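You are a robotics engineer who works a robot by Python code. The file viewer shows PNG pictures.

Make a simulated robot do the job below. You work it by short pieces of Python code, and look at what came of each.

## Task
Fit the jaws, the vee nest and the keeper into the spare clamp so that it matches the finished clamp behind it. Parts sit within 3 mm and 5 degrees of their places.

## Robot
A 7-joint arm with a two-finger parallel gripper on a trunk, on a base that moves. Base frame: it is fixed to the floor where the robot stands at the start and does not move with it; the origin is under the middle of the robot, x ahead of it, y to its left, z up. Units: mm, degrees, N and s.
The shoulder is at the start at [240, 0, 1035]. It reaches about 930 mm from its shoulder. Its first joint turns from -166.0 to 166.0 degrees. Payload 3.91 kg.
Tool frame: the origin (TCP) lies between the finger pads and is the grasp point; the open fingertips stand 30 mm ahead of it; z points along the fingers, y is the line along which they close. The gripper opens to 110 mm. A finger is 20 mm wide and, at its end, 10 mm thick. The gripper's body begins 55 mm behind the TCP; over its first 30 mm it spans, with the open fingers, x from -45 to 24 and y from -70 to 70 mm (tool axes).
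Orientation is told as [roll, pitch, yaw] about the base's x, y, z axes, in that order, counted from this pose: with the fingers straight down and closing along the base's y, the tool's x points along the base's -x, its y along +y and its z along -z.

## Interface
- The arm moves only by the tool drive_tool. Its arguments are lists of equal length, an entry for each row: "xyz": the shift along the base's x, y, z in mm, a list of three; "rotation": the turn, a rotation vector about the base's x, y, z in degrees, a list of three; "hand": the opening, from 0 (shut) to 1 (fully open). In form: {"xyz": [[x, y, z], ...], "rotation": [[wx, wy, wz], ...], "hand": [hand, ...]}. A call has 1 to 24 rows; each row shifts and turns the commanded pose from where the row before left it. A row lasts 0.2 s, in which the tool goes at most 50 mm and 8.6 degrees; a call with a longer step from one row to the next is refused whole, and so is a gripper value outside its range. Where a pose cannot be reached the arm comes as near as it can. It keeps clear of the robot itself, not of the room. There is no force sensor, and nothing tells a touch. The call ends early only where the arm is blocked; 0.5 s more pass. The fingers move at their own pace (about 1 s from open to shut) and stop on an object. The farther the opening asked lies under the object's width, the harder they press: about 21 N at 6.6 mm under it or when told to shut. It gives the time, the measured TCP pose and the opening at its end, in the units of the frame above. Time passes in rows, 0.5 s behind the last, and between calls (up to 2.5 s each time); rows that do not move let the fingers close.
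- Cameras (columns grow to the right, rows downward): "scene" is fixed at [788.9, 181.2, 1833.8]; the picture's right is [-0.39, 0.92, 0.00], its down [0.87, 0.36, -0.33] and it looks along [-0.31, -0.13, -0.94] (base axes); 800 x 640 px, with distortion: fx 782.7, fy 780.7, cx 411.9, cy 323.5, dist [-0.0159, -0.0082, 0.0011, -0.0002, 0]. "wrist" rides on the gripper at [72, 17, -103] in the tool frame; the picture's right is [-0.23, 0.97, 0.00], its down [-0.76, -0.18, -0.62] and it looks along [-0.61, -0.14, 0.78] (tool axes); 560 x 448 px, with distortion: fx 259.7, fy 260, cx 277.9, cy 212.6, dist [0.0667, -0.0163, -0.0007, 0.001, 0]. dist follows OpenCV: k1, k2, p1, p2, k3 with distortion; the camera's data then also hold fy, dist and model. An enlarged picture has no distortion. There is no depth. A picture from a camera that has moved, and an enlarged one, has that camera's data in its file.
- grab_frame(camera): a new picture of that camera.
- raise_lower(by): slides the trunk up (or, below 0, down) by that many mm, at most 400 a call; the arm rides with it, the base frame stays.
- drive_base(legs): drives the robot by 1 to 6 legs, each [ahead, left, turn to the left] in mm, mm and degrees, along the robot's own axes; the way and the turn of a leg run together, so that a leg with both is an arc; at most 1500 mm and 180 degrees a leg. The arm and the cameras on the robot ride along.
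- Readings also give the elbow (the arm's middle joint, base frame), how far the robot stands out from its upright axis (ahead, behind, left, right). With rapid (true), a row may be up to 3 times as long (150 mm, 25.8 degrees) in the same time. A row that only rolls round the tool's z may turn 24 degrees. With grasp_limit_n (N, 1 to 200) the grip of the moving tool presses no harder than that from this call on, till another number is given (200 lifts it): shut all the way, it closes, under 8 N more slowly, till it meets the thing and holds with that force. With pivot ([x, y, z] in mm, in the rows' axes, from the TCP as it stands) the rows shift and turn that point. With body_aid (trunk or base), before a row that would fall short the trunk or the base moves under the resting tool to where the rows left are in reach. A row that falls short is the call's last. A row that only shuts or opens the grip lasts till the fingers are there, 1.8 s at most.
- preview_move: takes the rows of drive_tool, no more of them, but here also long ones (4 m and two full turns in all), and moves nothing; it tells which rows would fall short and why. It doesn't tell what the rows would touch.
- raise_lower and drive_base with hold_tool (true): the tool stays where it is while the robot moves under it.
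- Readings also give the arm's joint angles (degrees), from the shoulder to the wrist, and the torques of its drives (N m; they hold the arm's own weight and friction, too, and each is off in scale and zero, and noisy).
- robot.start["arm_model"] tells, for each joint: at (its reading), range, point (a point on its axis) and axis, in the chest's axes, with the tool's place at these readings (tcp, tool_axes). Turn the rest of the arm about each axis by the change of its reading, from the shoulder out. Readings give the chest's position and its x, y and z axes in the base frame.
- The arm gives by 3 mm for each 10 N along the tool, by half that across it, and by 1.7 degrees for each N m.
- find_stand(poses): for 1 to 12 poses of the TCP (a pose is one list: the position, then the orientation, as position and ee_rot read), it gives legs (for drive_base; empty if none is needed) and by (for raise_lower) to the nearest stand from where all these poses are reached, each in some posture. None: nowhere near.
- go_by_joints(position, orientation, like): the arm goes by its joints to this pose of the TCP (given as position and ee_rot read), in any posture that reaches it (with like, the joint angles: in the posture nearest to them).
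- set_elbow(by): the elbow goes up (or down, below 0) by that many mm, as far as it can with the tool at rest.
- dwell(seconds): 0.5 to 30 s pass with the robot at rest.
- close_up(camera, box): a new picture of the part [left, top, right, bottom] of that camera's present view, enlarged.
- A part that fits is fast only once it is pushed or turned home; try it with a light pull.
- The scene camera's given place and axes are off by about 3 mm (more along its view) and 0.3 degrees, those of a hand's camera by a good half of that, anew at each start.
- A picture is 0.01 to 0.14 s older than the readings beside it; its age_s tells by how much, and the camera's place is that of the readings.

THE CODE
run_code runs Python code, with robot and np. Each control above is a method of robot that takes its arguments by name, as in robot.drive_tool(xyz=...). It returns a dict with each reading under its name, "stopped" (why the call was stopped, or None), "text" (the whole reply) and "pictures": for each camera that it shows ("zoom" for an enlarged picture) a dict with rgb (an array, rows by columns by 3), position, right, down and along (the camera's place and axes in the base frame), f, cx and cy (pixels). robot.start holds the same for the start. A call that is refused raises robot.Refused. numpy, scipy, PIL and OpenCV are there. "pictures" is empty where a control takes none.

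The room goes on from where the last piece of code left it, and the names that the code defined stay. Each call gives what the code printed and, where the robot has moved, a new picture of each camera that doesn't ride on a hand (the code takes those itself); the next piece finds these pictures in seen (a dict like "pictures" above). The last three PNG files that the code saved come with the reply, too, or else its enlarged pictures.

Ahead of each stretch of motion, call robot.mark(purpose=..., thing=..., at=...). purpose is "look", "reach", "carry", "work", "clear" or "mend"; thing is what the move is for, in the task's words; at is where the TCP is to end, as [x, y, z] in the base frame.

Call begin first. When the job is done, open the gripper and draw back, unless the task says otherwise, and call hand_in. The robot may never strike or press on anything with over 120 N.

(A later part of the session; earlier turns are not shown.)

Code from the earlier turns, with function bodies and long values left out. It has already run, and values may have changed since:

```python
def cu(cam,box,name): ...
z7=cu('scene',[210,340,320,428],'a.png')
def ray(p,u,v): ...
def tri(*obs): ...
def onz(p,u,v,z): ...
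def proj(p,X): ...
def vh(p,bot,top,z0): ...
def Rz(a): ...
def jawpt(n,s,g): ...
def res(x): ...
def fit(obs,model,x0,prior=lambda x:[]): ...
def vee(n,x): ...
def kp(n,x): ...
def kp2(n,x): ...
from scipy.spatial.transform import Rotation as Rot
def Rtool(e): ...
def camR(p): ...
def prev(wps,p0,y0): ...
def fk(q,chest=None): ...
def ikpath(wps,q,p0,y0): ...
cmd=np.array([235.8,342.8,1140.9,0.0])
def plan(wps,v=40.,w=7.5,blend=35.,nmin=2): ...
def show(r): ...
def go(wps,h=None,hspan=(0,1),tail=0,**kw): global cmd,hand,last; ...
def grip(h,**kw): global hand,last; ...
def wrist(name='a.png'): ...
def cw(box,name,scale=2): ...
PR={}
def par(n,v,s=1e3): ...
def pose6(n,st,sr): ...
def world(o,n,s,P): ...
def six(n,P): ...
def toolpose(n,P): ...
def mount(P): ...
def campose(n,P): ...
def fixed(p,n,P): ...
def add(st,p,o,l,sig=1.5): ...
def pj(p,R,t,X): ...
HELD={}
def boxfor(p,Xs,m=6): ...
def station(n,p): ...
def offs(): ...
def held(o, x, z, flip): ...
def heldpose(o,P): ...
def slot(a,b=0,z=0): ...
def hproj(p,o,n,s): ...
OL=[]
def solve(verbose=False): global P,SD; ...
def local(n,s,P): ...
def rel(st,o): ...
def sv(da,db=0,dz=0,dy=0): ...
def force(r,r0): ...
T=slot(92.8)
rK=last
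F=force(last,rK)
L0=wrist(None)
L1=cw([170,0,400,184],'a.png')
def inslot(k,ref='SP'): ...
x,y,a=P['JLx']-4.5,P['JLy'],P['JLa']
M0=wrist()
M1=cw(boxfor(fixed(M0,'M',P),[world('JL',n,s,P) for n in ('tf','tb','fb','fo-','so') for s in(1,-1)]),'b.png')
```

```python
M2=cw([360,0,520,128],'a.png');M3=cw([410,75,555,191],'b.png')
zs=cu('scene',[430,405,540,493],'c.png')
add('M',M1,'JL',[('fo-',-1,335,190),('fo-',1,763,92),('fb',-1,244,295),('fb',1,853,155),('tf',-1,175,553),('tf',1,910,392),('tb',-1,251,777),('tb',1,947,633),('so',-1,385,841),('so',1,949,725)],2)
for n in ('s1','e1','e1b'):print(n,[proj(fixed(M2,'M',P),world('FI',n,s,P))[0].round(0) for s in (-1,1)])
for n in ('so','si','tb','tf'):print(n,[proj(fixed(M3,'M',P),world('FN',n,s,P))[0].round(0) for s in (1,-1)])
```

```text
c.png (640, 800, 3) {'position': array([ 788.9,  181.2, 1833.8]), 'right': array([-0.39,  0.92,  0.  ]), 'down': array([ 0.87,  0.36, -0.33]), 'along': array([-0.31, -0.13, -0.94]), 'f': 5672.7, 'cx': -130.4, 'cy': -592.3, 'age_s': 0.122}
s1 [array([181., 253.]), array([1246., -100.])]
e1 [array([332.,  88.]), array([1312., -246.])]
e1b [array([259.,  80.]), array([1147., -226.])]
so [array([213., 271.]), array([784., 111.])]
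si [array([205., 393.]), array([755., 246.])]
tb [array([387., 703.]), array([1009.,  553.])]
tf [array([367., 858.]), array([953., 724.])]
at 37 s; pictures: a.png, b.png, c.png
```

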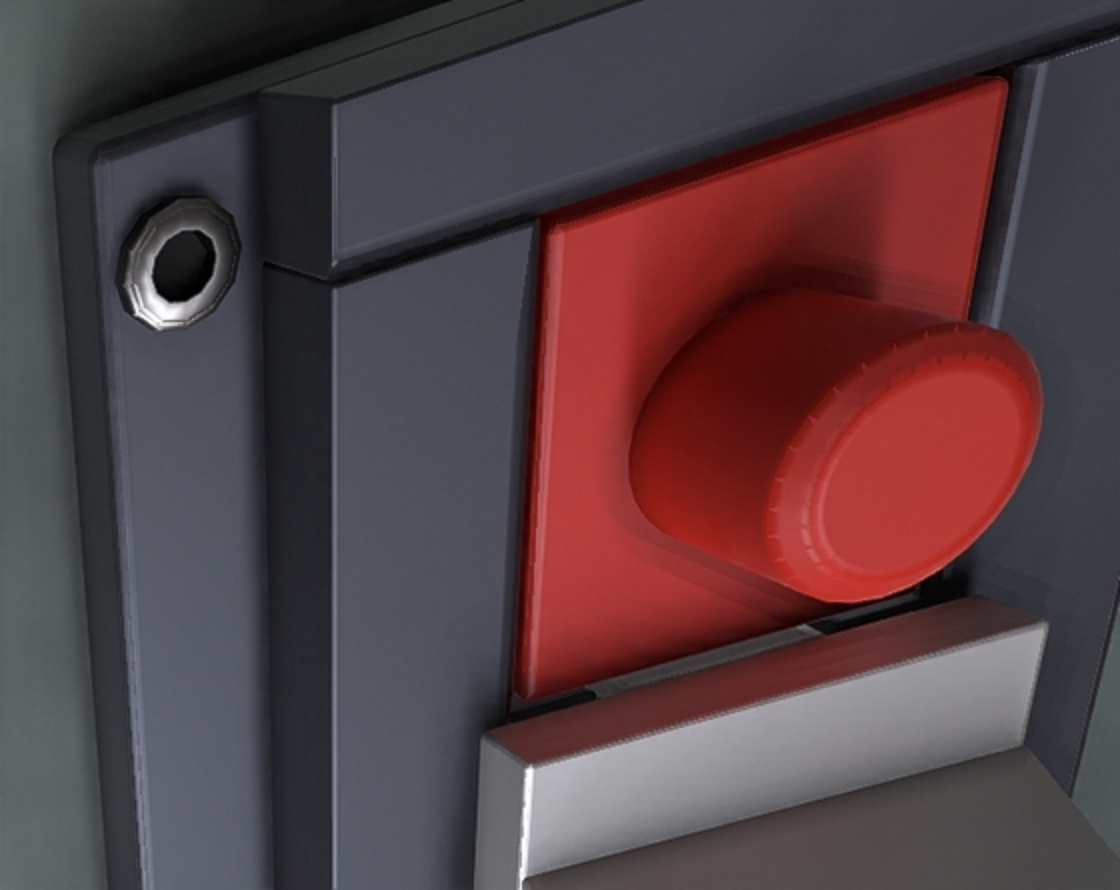

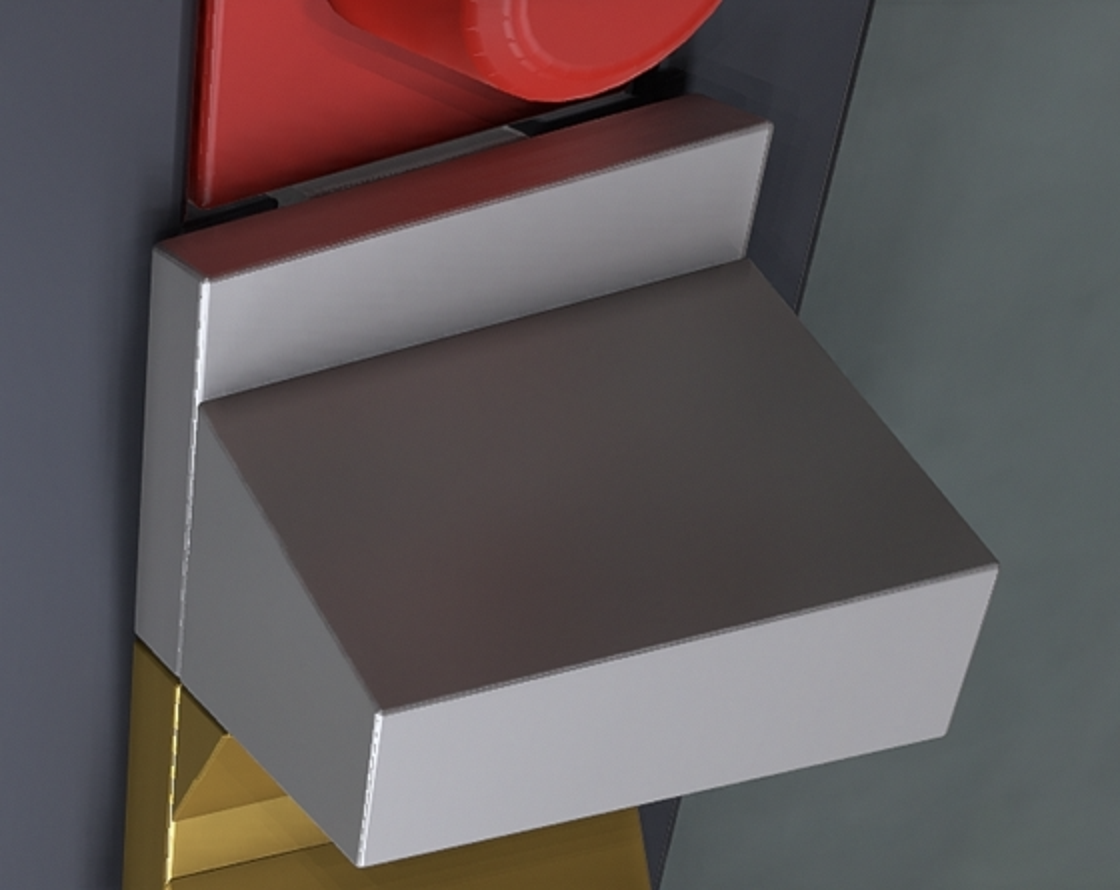

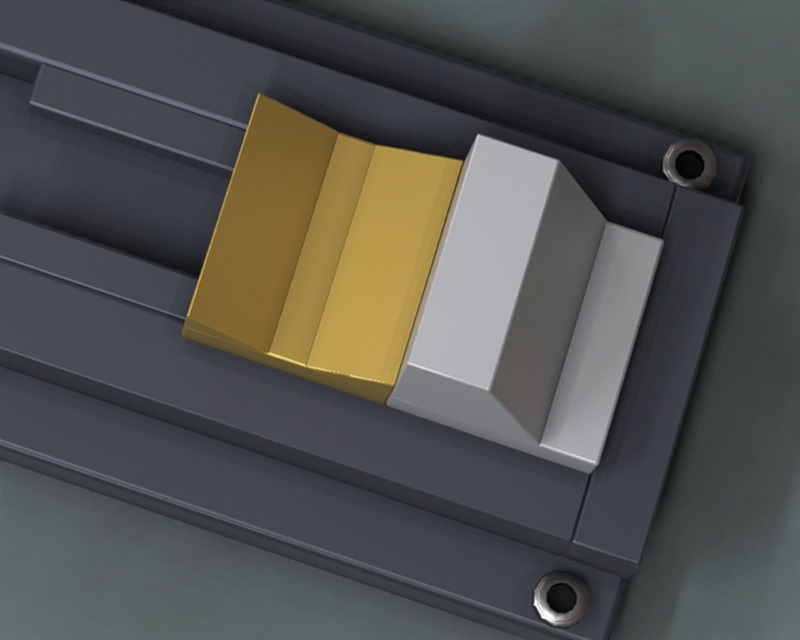

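```python
add('M',M2,'FI',[('s1',-1,183,265),('e1',-1,333,99),('e1b',-1,259,94)],2)
add('M',M3,'FN',[('so',1,204,282),('so',-1,774,124),('si',1,199,405),('si',-1,747,258),('tb',1,378,713),('tb',-1,999,565),('tf',1,360,868),('tf',-1,946,736),('sb',1,154,245),('fb',1,135,636)],2)
for i,v in enumerate([598,-84.5,4.6]):par('FK'+'xya'[i],v,50)
add('M',M2,'FK',[('kt-',-1,548,222),('kt-',1,1008,76),('kt+',-1,522,702),('kk',0,920,465)],4)
add('sc',z7,'FK',[('kt-',-1,399,110),('kt-',1,570,163),('kk',0,425,194)],2)
solve();inslot('FK','FI');inslot('FN','FI');print({k:round(float(P[k]),2) for k in 'KL KW KH KK zin zr'.split()})
R,t=toolpose('M',P);print(t,t-cmd[:3],P['JLx'],P['JLy'],P['JLa'],P['zt'])
d=np.array([P['JLx']-4,P['JLy'],P['zt']+51.5])-t;print(d)
assert np.abs(d[:2]).max()<3
go([cmd+np.r_[d,P['JLa']-cmd[3]]],h=0.48,hspan=(0.4,1),v=22)
grip(0.0)
N0=wrist(None);station('N',N0)
N1=cw([210,110,340,214],'b.png')
held('H3',-4,51.5,1)
for n in ('fo-','fb','tf','tb'):print(n,[hproj(N1,'H3',n,s) for s in (-1,1)])
```

```text
rms 0.69 bad [('sc', 'SP', 'e2i', -1, array([-3.2, -0.2]))] lines [-0.2 -1.2 -0.7  0.8 -0.2 -0.1  0.7 -0.3 -0.6 -1.1 -0.4  0.7  0.3  0.
  0.1 -0.3 -0.8 -0.7 -0.1 -0.3  0.4 -0.4 -0.6 -1.9  0.2  1.   0.5 -0.2]
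FK [18.68 -0.02  0.  ] 0.15185081477886264 14.008221294445145
FN [55.94 -0.02  0.  ] 180.1891956977053 14.008221294445145
{'KL': 36.4, 'KW': 31.47, 'KH': 15.27, 'KK': 37.57, 'zin': 14.01, 'zr': 29.3}
[ 620.86 -197.59  949.27] [-0.23 -0.34 -2.73] 625.7959362608142 -197.1639899324934 0.7122356797036368 851.4085611903452
[  0.93   0.42 -46.37]
{'stopped': None, 't': 38.9, 'position': [620.7, -198.6, 904.7], 'ee_rot': [0.1, 0.1, 0.7], 'width': 53.0, 'elbow': [299.5, -355.9, 1071.0], 'joint angles': [86.3, 94.9, -81.6, 116.9, -81.6, 95.3, -149.4], 'joint torques': [1.09, 13.88, 9.92, -1.72, 0.06, 0.14, -0.05], 'chest position': [139.4, 0.9, 1036.0]} cmd [ 622.03 -196.82  905.63    0.71]
{'stopped': None, 't': 39.7, 'position': [620.7, -198.6, 904.7], 'ee_rot': [0.1, 0.1, 0.7], 'width': 39.7, 'elbow': [299.5, -355.9, 1071.0], 'joint angles': [86.3, 94.9, -81.5, 116.9, -81.6, 95.3, -149.4], 'joint torques': [0.85, 14.21, 9.97, -1.75, 0.05, 0.13, -0.01], 'chest position': [139.4, 0.9, 1036.0]} cmd [ 622.03 -196.82  905.63    0.71]
cam in tool [  72.57   17.56 -102.24]
fo- [array([315., 236.]), array([727., 141.])]
fb [array([219., 355.]), array([819., 222.])]
tf [array([125., 686.]), array([886., 533.])]
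tb [array([212., 889.]), array([923., 756.])]
at 40 s; pictures: scene, b.png
```

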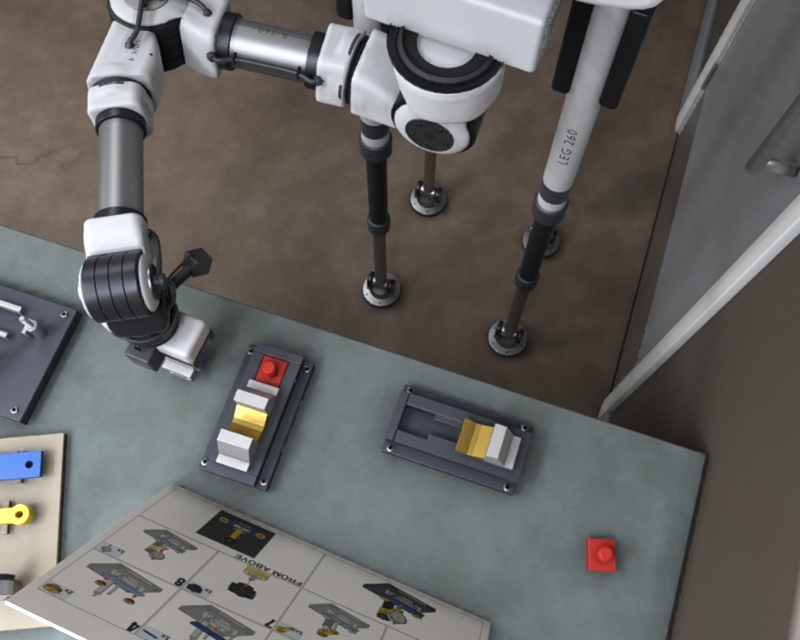

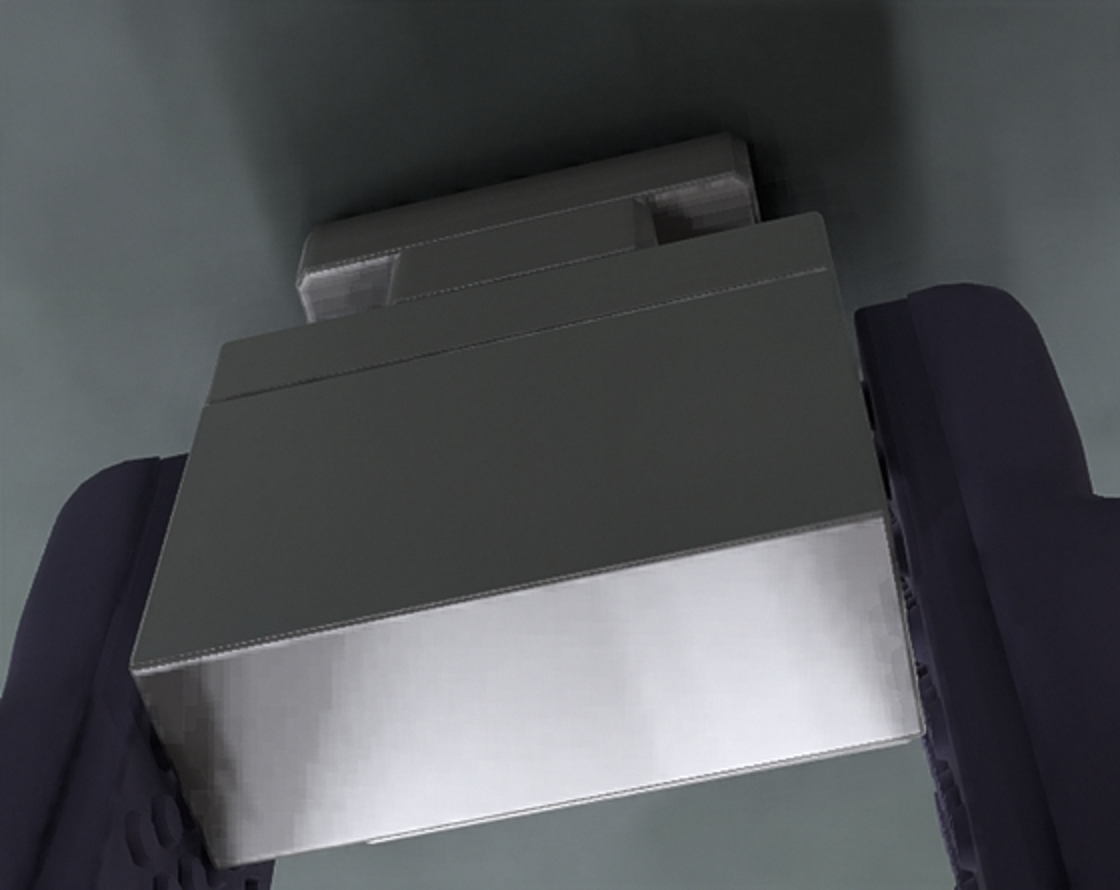

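```python
add('N',N1,'H3',[('fo-',-1,315,226),('fo-',1,728,131),('fb',-1,221,344),('fb',1,820,211),('tf',-1,130,668),('tf',1,885,514),('tb',-1,217,868),('tb',1,924,736)],2)
solve();R,t=heldpose('H3',P);print(t,Rot.from_matrix(R@HELD['H3'][0].T).as_rotvec(degrees=True))
yaw=P['SPa']-180;T=slot(19.3-t[0])+[.3,1.5,0];print(T,yaw)
robot.mark(purpose='carry',thing='second jaw',at=[round(T[0]),round(T[1]),919])
go([[cmd[0],cmd[1],1000,cmd[3]],[T[0],T[1],1000,yaw],[T[0],T[1],943,yaw]],blend=[45,40])
O0=wrist(None);station('O',O0)
O1=cw([220,80,350,184],'a.png');O2=cw([170,0,345,140],'b.png');O3=cw([228,98,308,162],'c.png')
for p in (O1,O3):
  print()
  for n in ('li','lo','s1'):print(n,[proj(fixed(p,'O',P),world('SP',n,s,P))[0].round(0) for s in (1,-1)])
for n in ('fo-','fb'):print(n,[hproj(O3,'H3',n,s) for s in(-1,1)])
```

```text
rms 0.69 bad [('sc', 'SP', 'e2i', -1, array([-3.2, -0.2]))] lines [-0.2 -1.2 -0.7  0.8 -0.2 -0.1  0.7 -0.3 -0.6 -1.1 -0.4  0.7  0.3  0.
  0.1 -0.3 -0.8 -0.7 -0.1 -0.3  0.4 -0.4 -0.6 -1.9  0.2  1.   0.5 -0.2]
[-3.84  0.07 52.78] [ 0.11 -0.1   0.03]
[586.77 115.54 851.41] -86.32756450597013
{'stopped': None, 't': 43.5, 'position': [586.2, 114.7, 942.9], 'ee_rot': [-0.1, -0.1, -86.2], 'width': 39.7, 'elbow': [489.0, -233.9, 1156.1], 'joint angles': [49.1, 108.1, -79.6, 127.7, -69.4, 87.0, -14.0], 'joint torques': [1.35, 11.61, 9.69, -3.6, 0.02, 0.06, -0.07], 'chest position': [140.5, 0.4, 1036.4]} cmd [586.77 115.54 943.   -86.33]
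cam in tool [  72.81   16.1  -101.16]

li [array([310., 397.]), array([569., 338.])]
lo [array([214., 419.]), array([669., 315.])]
s1 [array([129., 845.]), array([996., 668.])]

li [array([389., 400.]), array([810., 304.])]
lo [array([234., 436.]), array([973., 266.])]
s1 [array([  96., 1127.]), array([1504.,  840.])]
fo- [array([262., 533.]), array([929., 380.])]
fb [array([108., 723.]), array([1077.,  507.])]
at 44 s; pictures: scene, a.png, b.png, c.png
```

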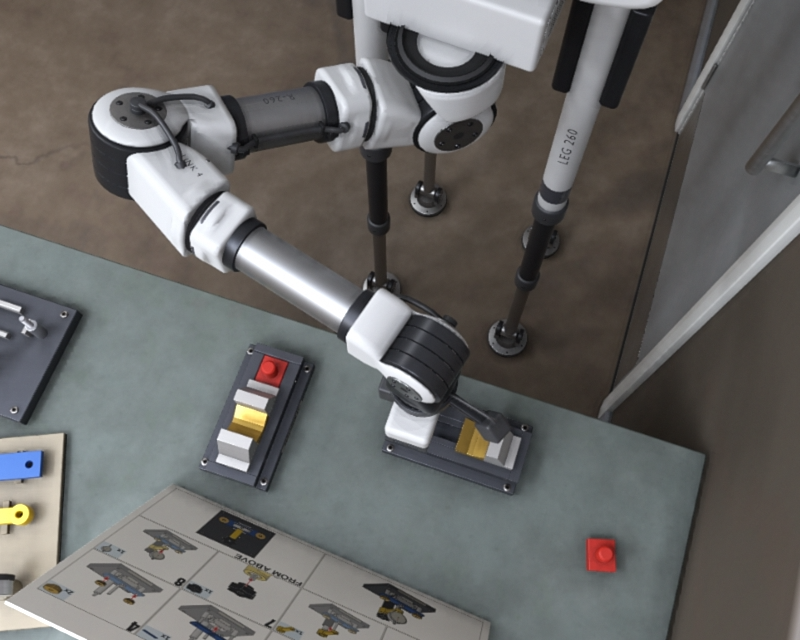

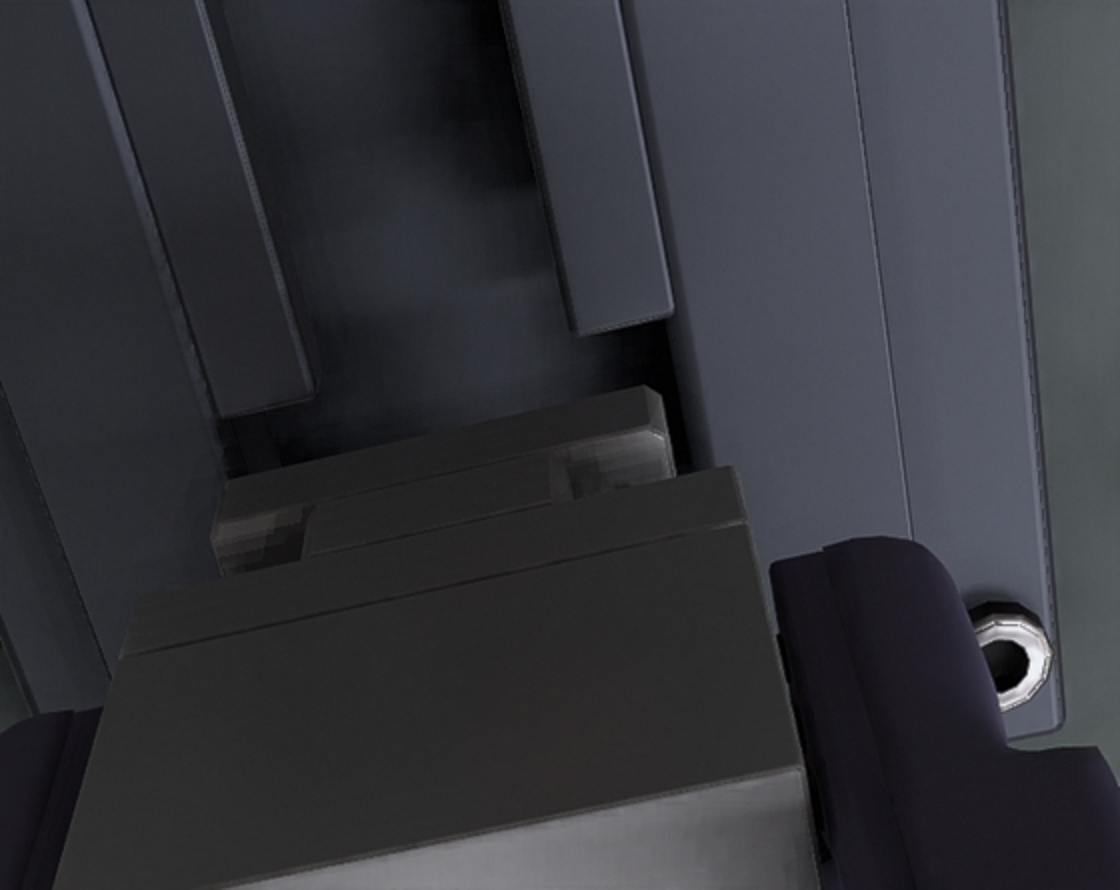

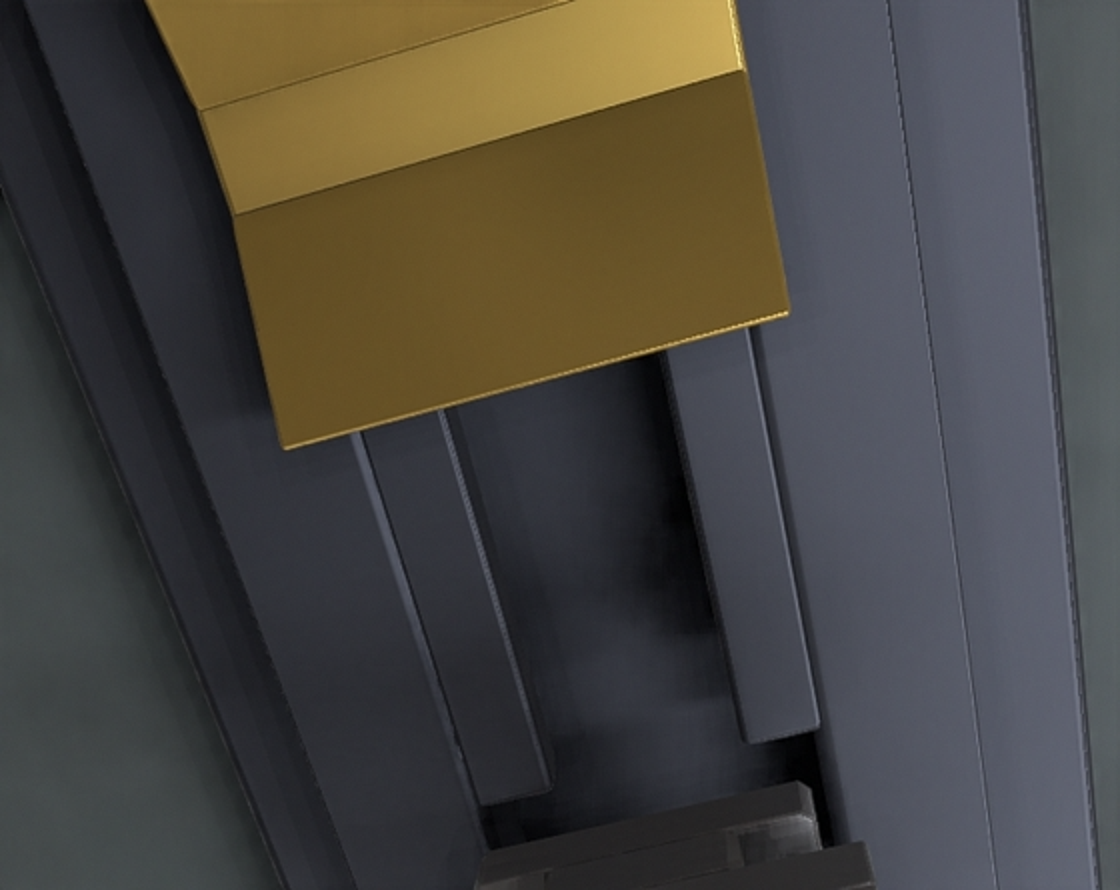

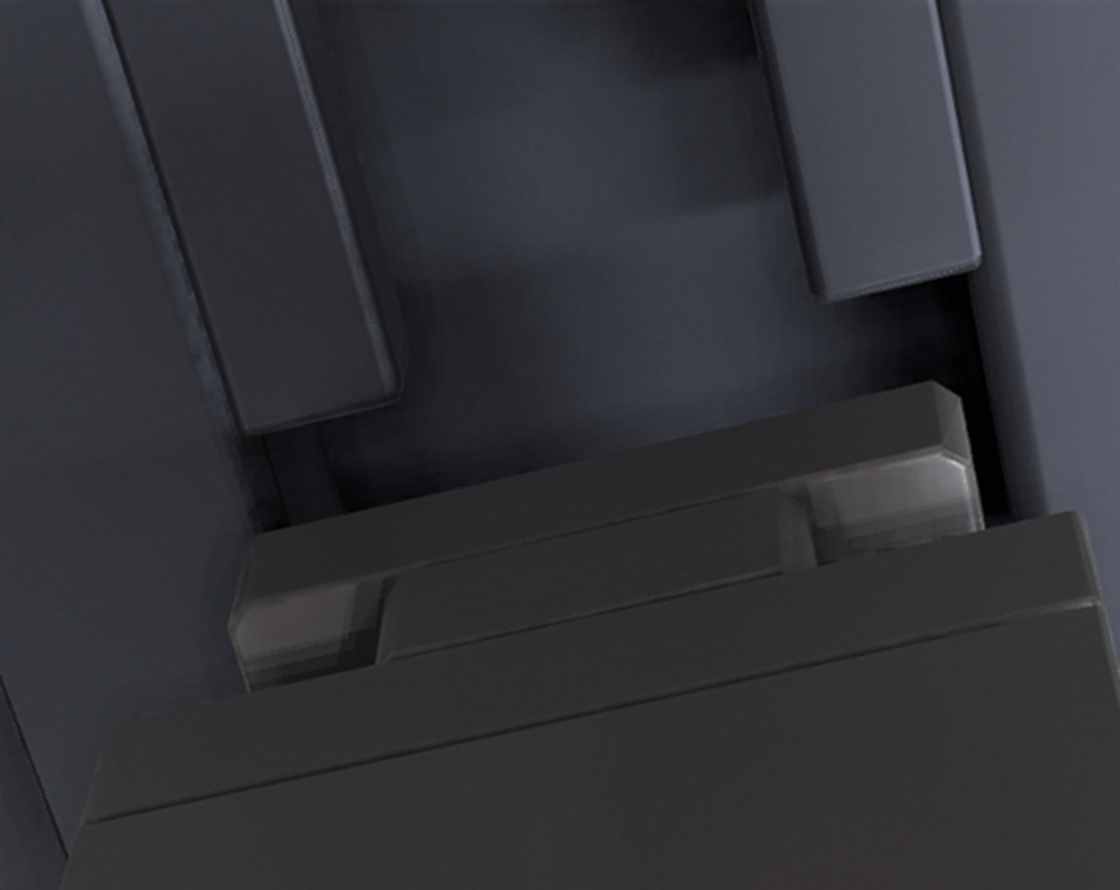

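```python
add('O',O3,'SP',[('li',1,401,401),('li',-1,820,303),('lo',1,245,438),('lo',-1,983,266)],3)
add('O',O1,'SP',[('s1',-1,1000,662)],3)
add('O',O3,'H3',[('fo-',-1,257,535),('fo-',1,931,380),('fb',-1,108,724),('fb',1,1078,510)],3)
for a in [('ro1','ro2',-1,887,0),('ro1','ro2',-1,996,885),('ro1','ro2',1,25,0),('ro1','ro2',1,358,885)]:OL.append(('O',O2,'SP')+a+(2.5,))
for i,v in enumerate(list(slot(92.4)[:2])+[P['SPa']]):par('I2'+'xya'[i],v,50)
add('O',O2,'I2',[('vt-',1,282,450),('vt-',-1,790,314),('vv-',1,235,215),('vv-',-1,746,69),('vv+',1,199,110)],2)
solve();lO=rel('O','H3');print(toolpose('O',P)[1]-cmd[:3],heldpose('H3',P)[1]);inslot('I2');inslot('I1')
```

```text
rms 0.68 bad [('sc', 'SP', 'e2i', -1, array([-3.2, -0.2]))] lines [-0.2 -1.2 -0.7  0.8 -0.2 -0.   0.7 -0.3 -0.6 -1.1 -0.4  0.7  0.4  0.
  0.1 -0.3 -0.8 -0.7 -0.1 -0.2  0.4 -0.4 -0.5 -1.8  0.2  1.   0.5 -0.2
 -0.4 -0.4 -0.5  0.5]
part in slot frame [19.38  0.85 38.79] rot [ 0.17  0.31 -0.01]
[-1.13 -1.31 -0.1 ] [-3.83  0.05 52.66]
I2 [92.78 -0.46  0.  ] -0.12133301393572538 14.031398649302107
I1 [128.49  -0.52   0.  ] 0.02103566413546787 14.031398649302107
at 44 s; pictures: none, as the robot has not moved
```

```python
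rO=last;go([sv(.25,-.6,-8),sv(.25,-.6,-25.0)],v=9,blend=3);print(force(last,rO))
Q0=wrist(None);station('Q',Q0)
Q2=cw([160,0,360,160],'b.png');Q3=cw([228,98,308,162],'c.png')
for n in ('li','lo'):print(n,[proj(fixed(Q3,'Q',P),world('SP',n,s,P))[0].round(0) for s in (1,-1)])
```

```text
{'stopped': None, 't': 45.0, 'position': [589.0, 115.8, 929.7], 'ee_rot': [0.9, 0.0, -86.1], 'width': 40.0, 'elbow': [492.2, -233.8, 1149.8], 'joint angles': [48.5, 107.3, -81.8, 128.2, -72.2, 85.4, -13.5], 'joint torques': [0.16, 7.83, 1.26, -1.3, 0.08, -0.27, -0.08], 'chest position': [138.9, 0.0, 1036.2]} cmd [587.35 115.83 918.   -86.33]
[-1.65 -2.62 27.25]
cam in tool [  72.35   16.55 -101.55]
li [array([290., 553.]), array([734., 450.])]
lo [array([125., 591.]), array([906., 411.])]
at 45 s; pictures: scene, b.png, c.png
```

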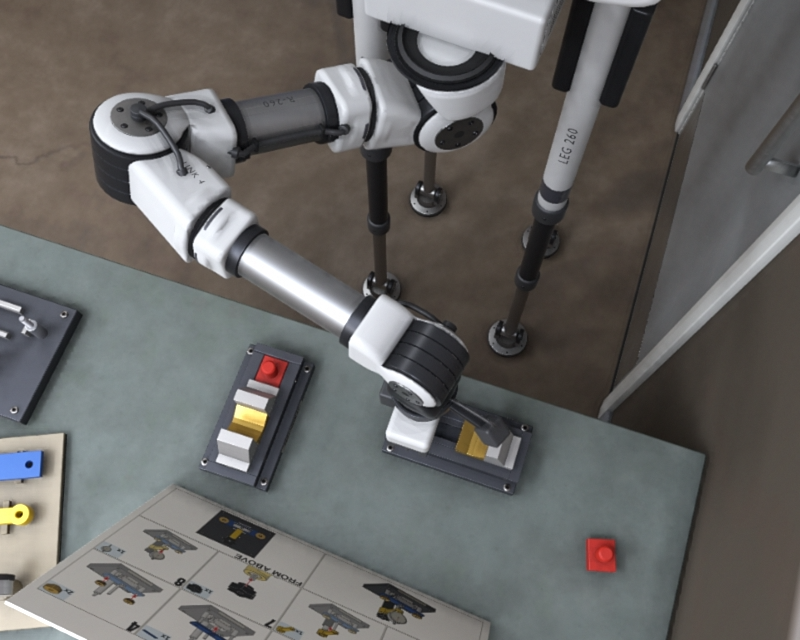

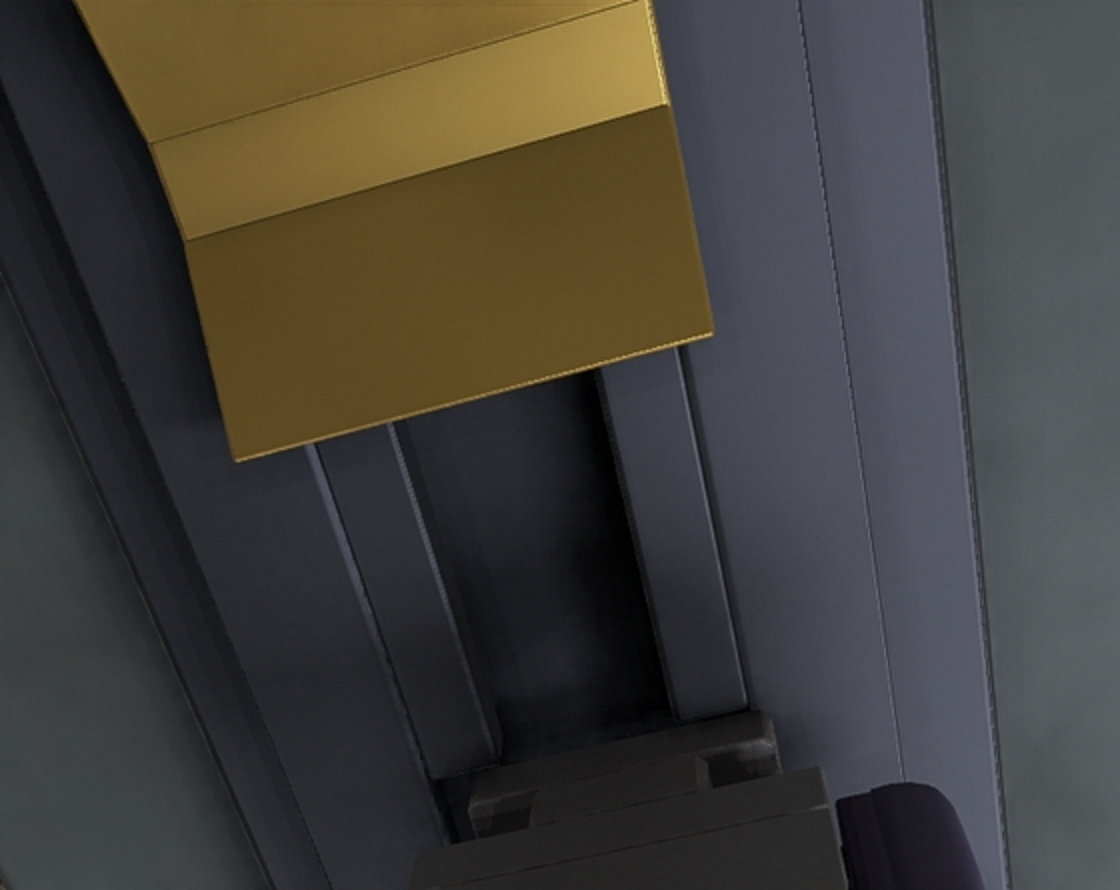

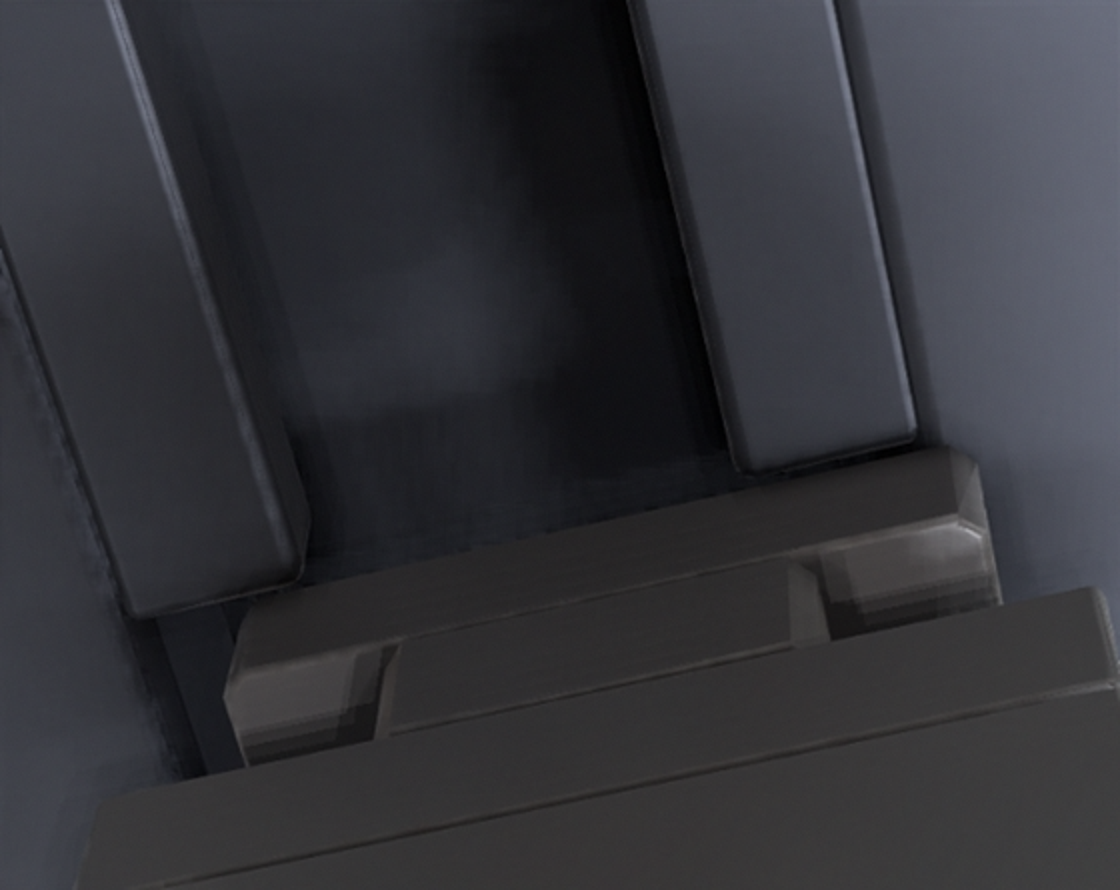

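```python
Q4=cw([210,110,340,214],'a.png');Q5=cw([228,98,308,162],'b.png')
print(np.abs(Q5['rgb'].astype(float)-Q3['rgb']).mean())
```

```text
0.8509436864633494
at 45 s; pictures: a.png, b.png
```

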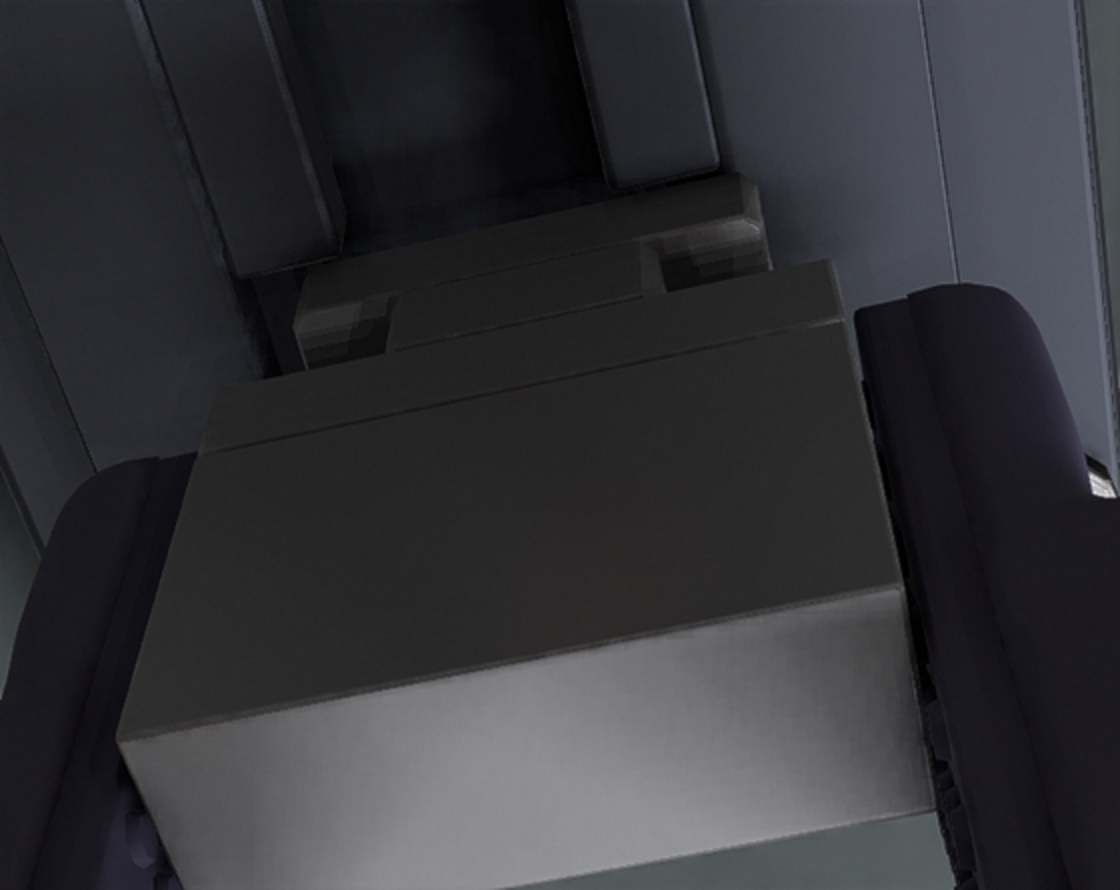

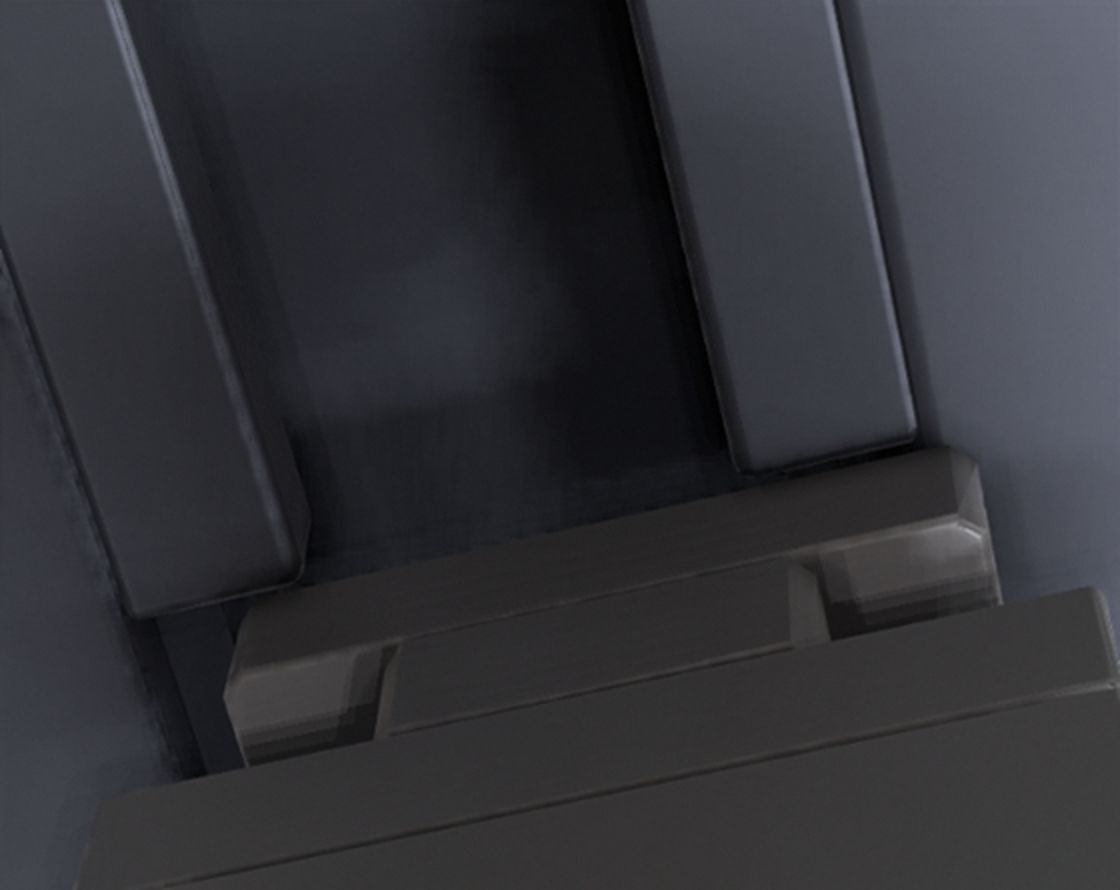

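```python
held('H4',-3.8,49,1);PR['H4r0'][1]=1;PR['H4r2'][1]=1;PR['H4t1'][1]=.5
add('Q',Q3,'SP',[('li',1,304,582),('li',-1,744,478),('lo',1,131,620),('lo',-1,918,439)],3)
add('Q',Q3,'H4',[('fo-',-1,248,596),('fo-',1,948,446),('fb',-1,102,801),('fb',1,1098,586)],3)
add('Q',Q4,'H4',[('tf',-1,117,742),('tf',1,902,587),('tb',1,935,810)],2)
add('Q',Q2,'I2',[('vt-',1,235,462),('vt-',-1,715,335),('vv-',1,186,241),('vv-',-1,668,103),('vv+',1,150,143)],2)
for a in [('ro1','ro2',-1,798,0),('ro1','ro2',-1,904,780),('ro1','ro2',1,0,80),('ro1','ro2',1,330,885)]:OL.append(('Q',Q2,'SP')+a+(2.5,))
solve();rel('Q','H4');R,t=toolpose('Q',P);print(t-cmd[:3],Rot.from_matrix(R@Rtool([0,0,cmd[3]]).T).as_rotvec(degrees=True))
R,t=heldpose('H4',P);print(t,Rot.from_matrix(R@HELD['H4'][0].T).as_rotvec(degrees=True))
```

```text
rms 0.7 bad [('sc', 'SP', 'e2i', -1, array([-3.2, -0.2])), ('Q', 'H4', 'fo-', -1, array([3.2, 0.7]))] lines [-0.2 -1.2 -0.6  0.8 -0.2  0.   0.7 -0.3 -0.6 -1.  -0.3  0.7  0.4 -0.
  0.1 -0.4 -0.7 -0.7 -0.1 -0.2  0.4 -0.4 -0.6 -1.7  0.2  1.   0.6 -0.2
 -0.4 -0.4 -0.4  0.5 -0.3  0.3 -0.9 -0.5]
part in slot frame [20.19 -3.25 29.83] rot [-1.01  0.02 -0.06]
[ 1.37 -0.14 10.47] [ 0.04 -0.92  0.11]
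[-4.45  0.21 47.03] [-0.09  0.    0.16]
at 45 s; pictures: none, as the robot has not moved
```

```python
T=slot(19+4.4);robot.mark(purpose='mend',thing='second jaw',at=[round(T[0]),round(T[1]),913])
go([sv(0,0,11),sv(-.4,.9,13.5)],v=7,blend=1.5);print(force(last,rO))
Rr=cw([228,98,308,162],'c.png')
```

```text
{'stopped': None, 't': 46.4, 'position': [586.3, 113.3, 931.5], 'ee_rot': [0.0, -0.1, -86.2], 'width': 39.8, 'elbow': [490.7, -234.6, 1146.9], 'joint angles': [48.9, 107.5, -81.1, 128.2, -70.8, 86.1, -13.9], 'joint torques': [1.13, 11.54, 9.57, -3.55, 0.06, 0.13, -0.07], 'chest position': [139.8, 0.8, 1036.6]} cmd [586.48 115.37 931.5  -86.33]
[ 0.13 -0.26  0.41]
at 46 s; pictures: scene, c.png
```

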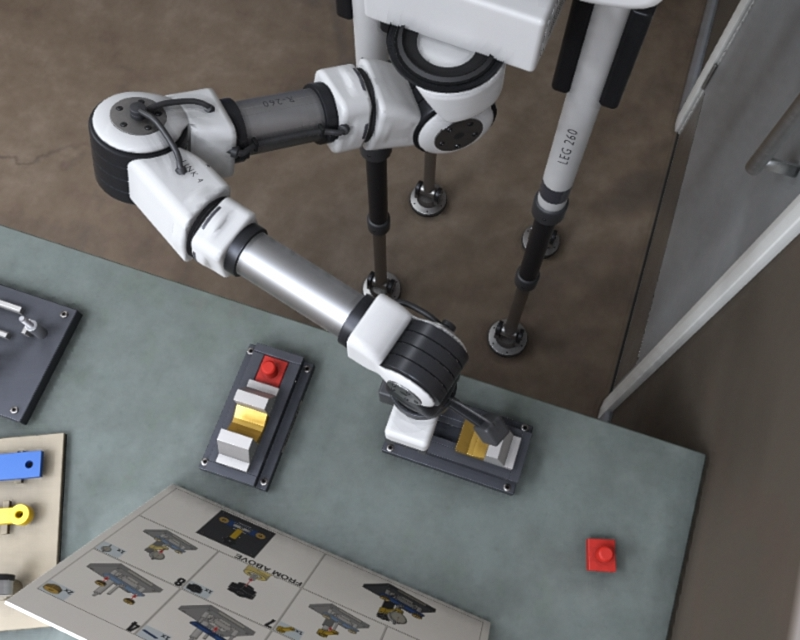

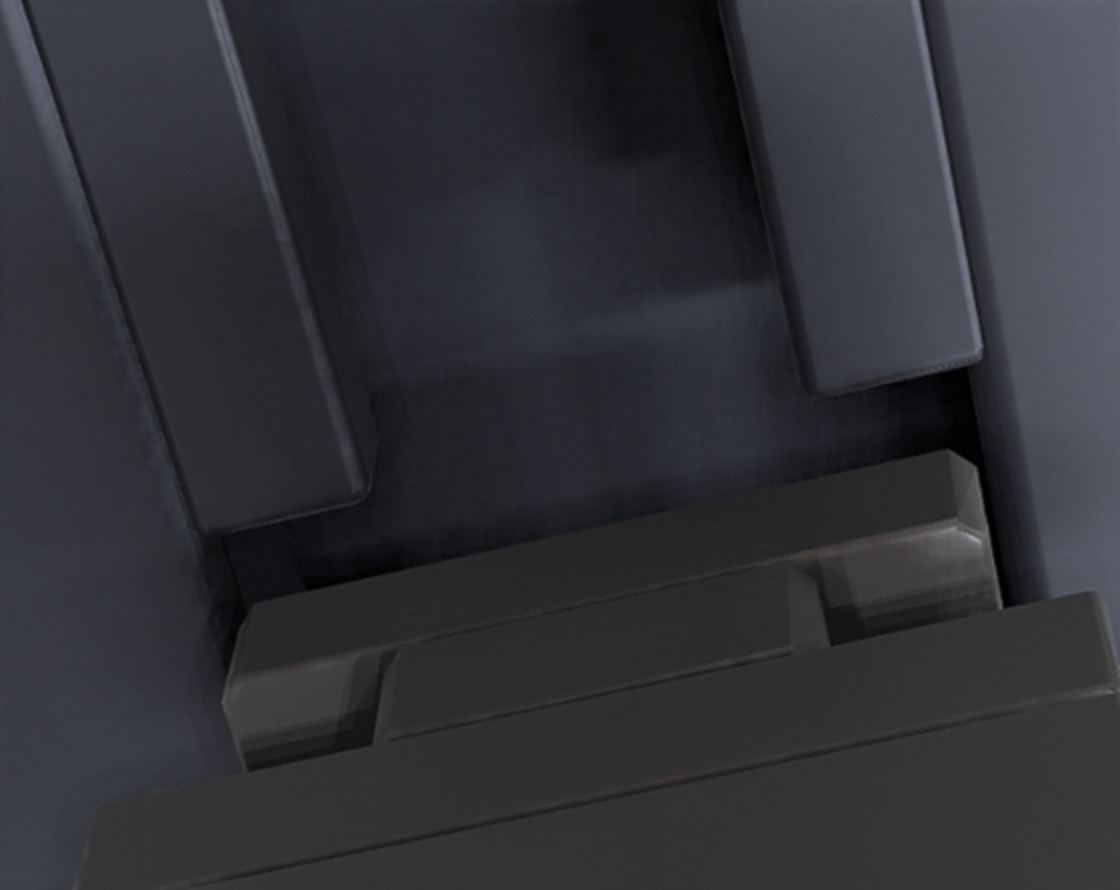

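```python
R0=wrist(None);station('R',R0)
R1=cw([210,110,340,214],'a.png');R2=cw([160,0,360,160],'b.png');R3=cw([228,98,308,162],'c.png')
print(np.abs(R3['rgb'].astype(float)-Rr['rgb']).mean(),R3['position'],Rr['position'])
```

```text
cam in tool [  73.67   16.73 -102.53]
2.620028758694489 [ 598.1  188.1 1033.9] [ 598.1  188.1 1033.9]
at 46 s; pictures: a.png, b.png, c.png
```

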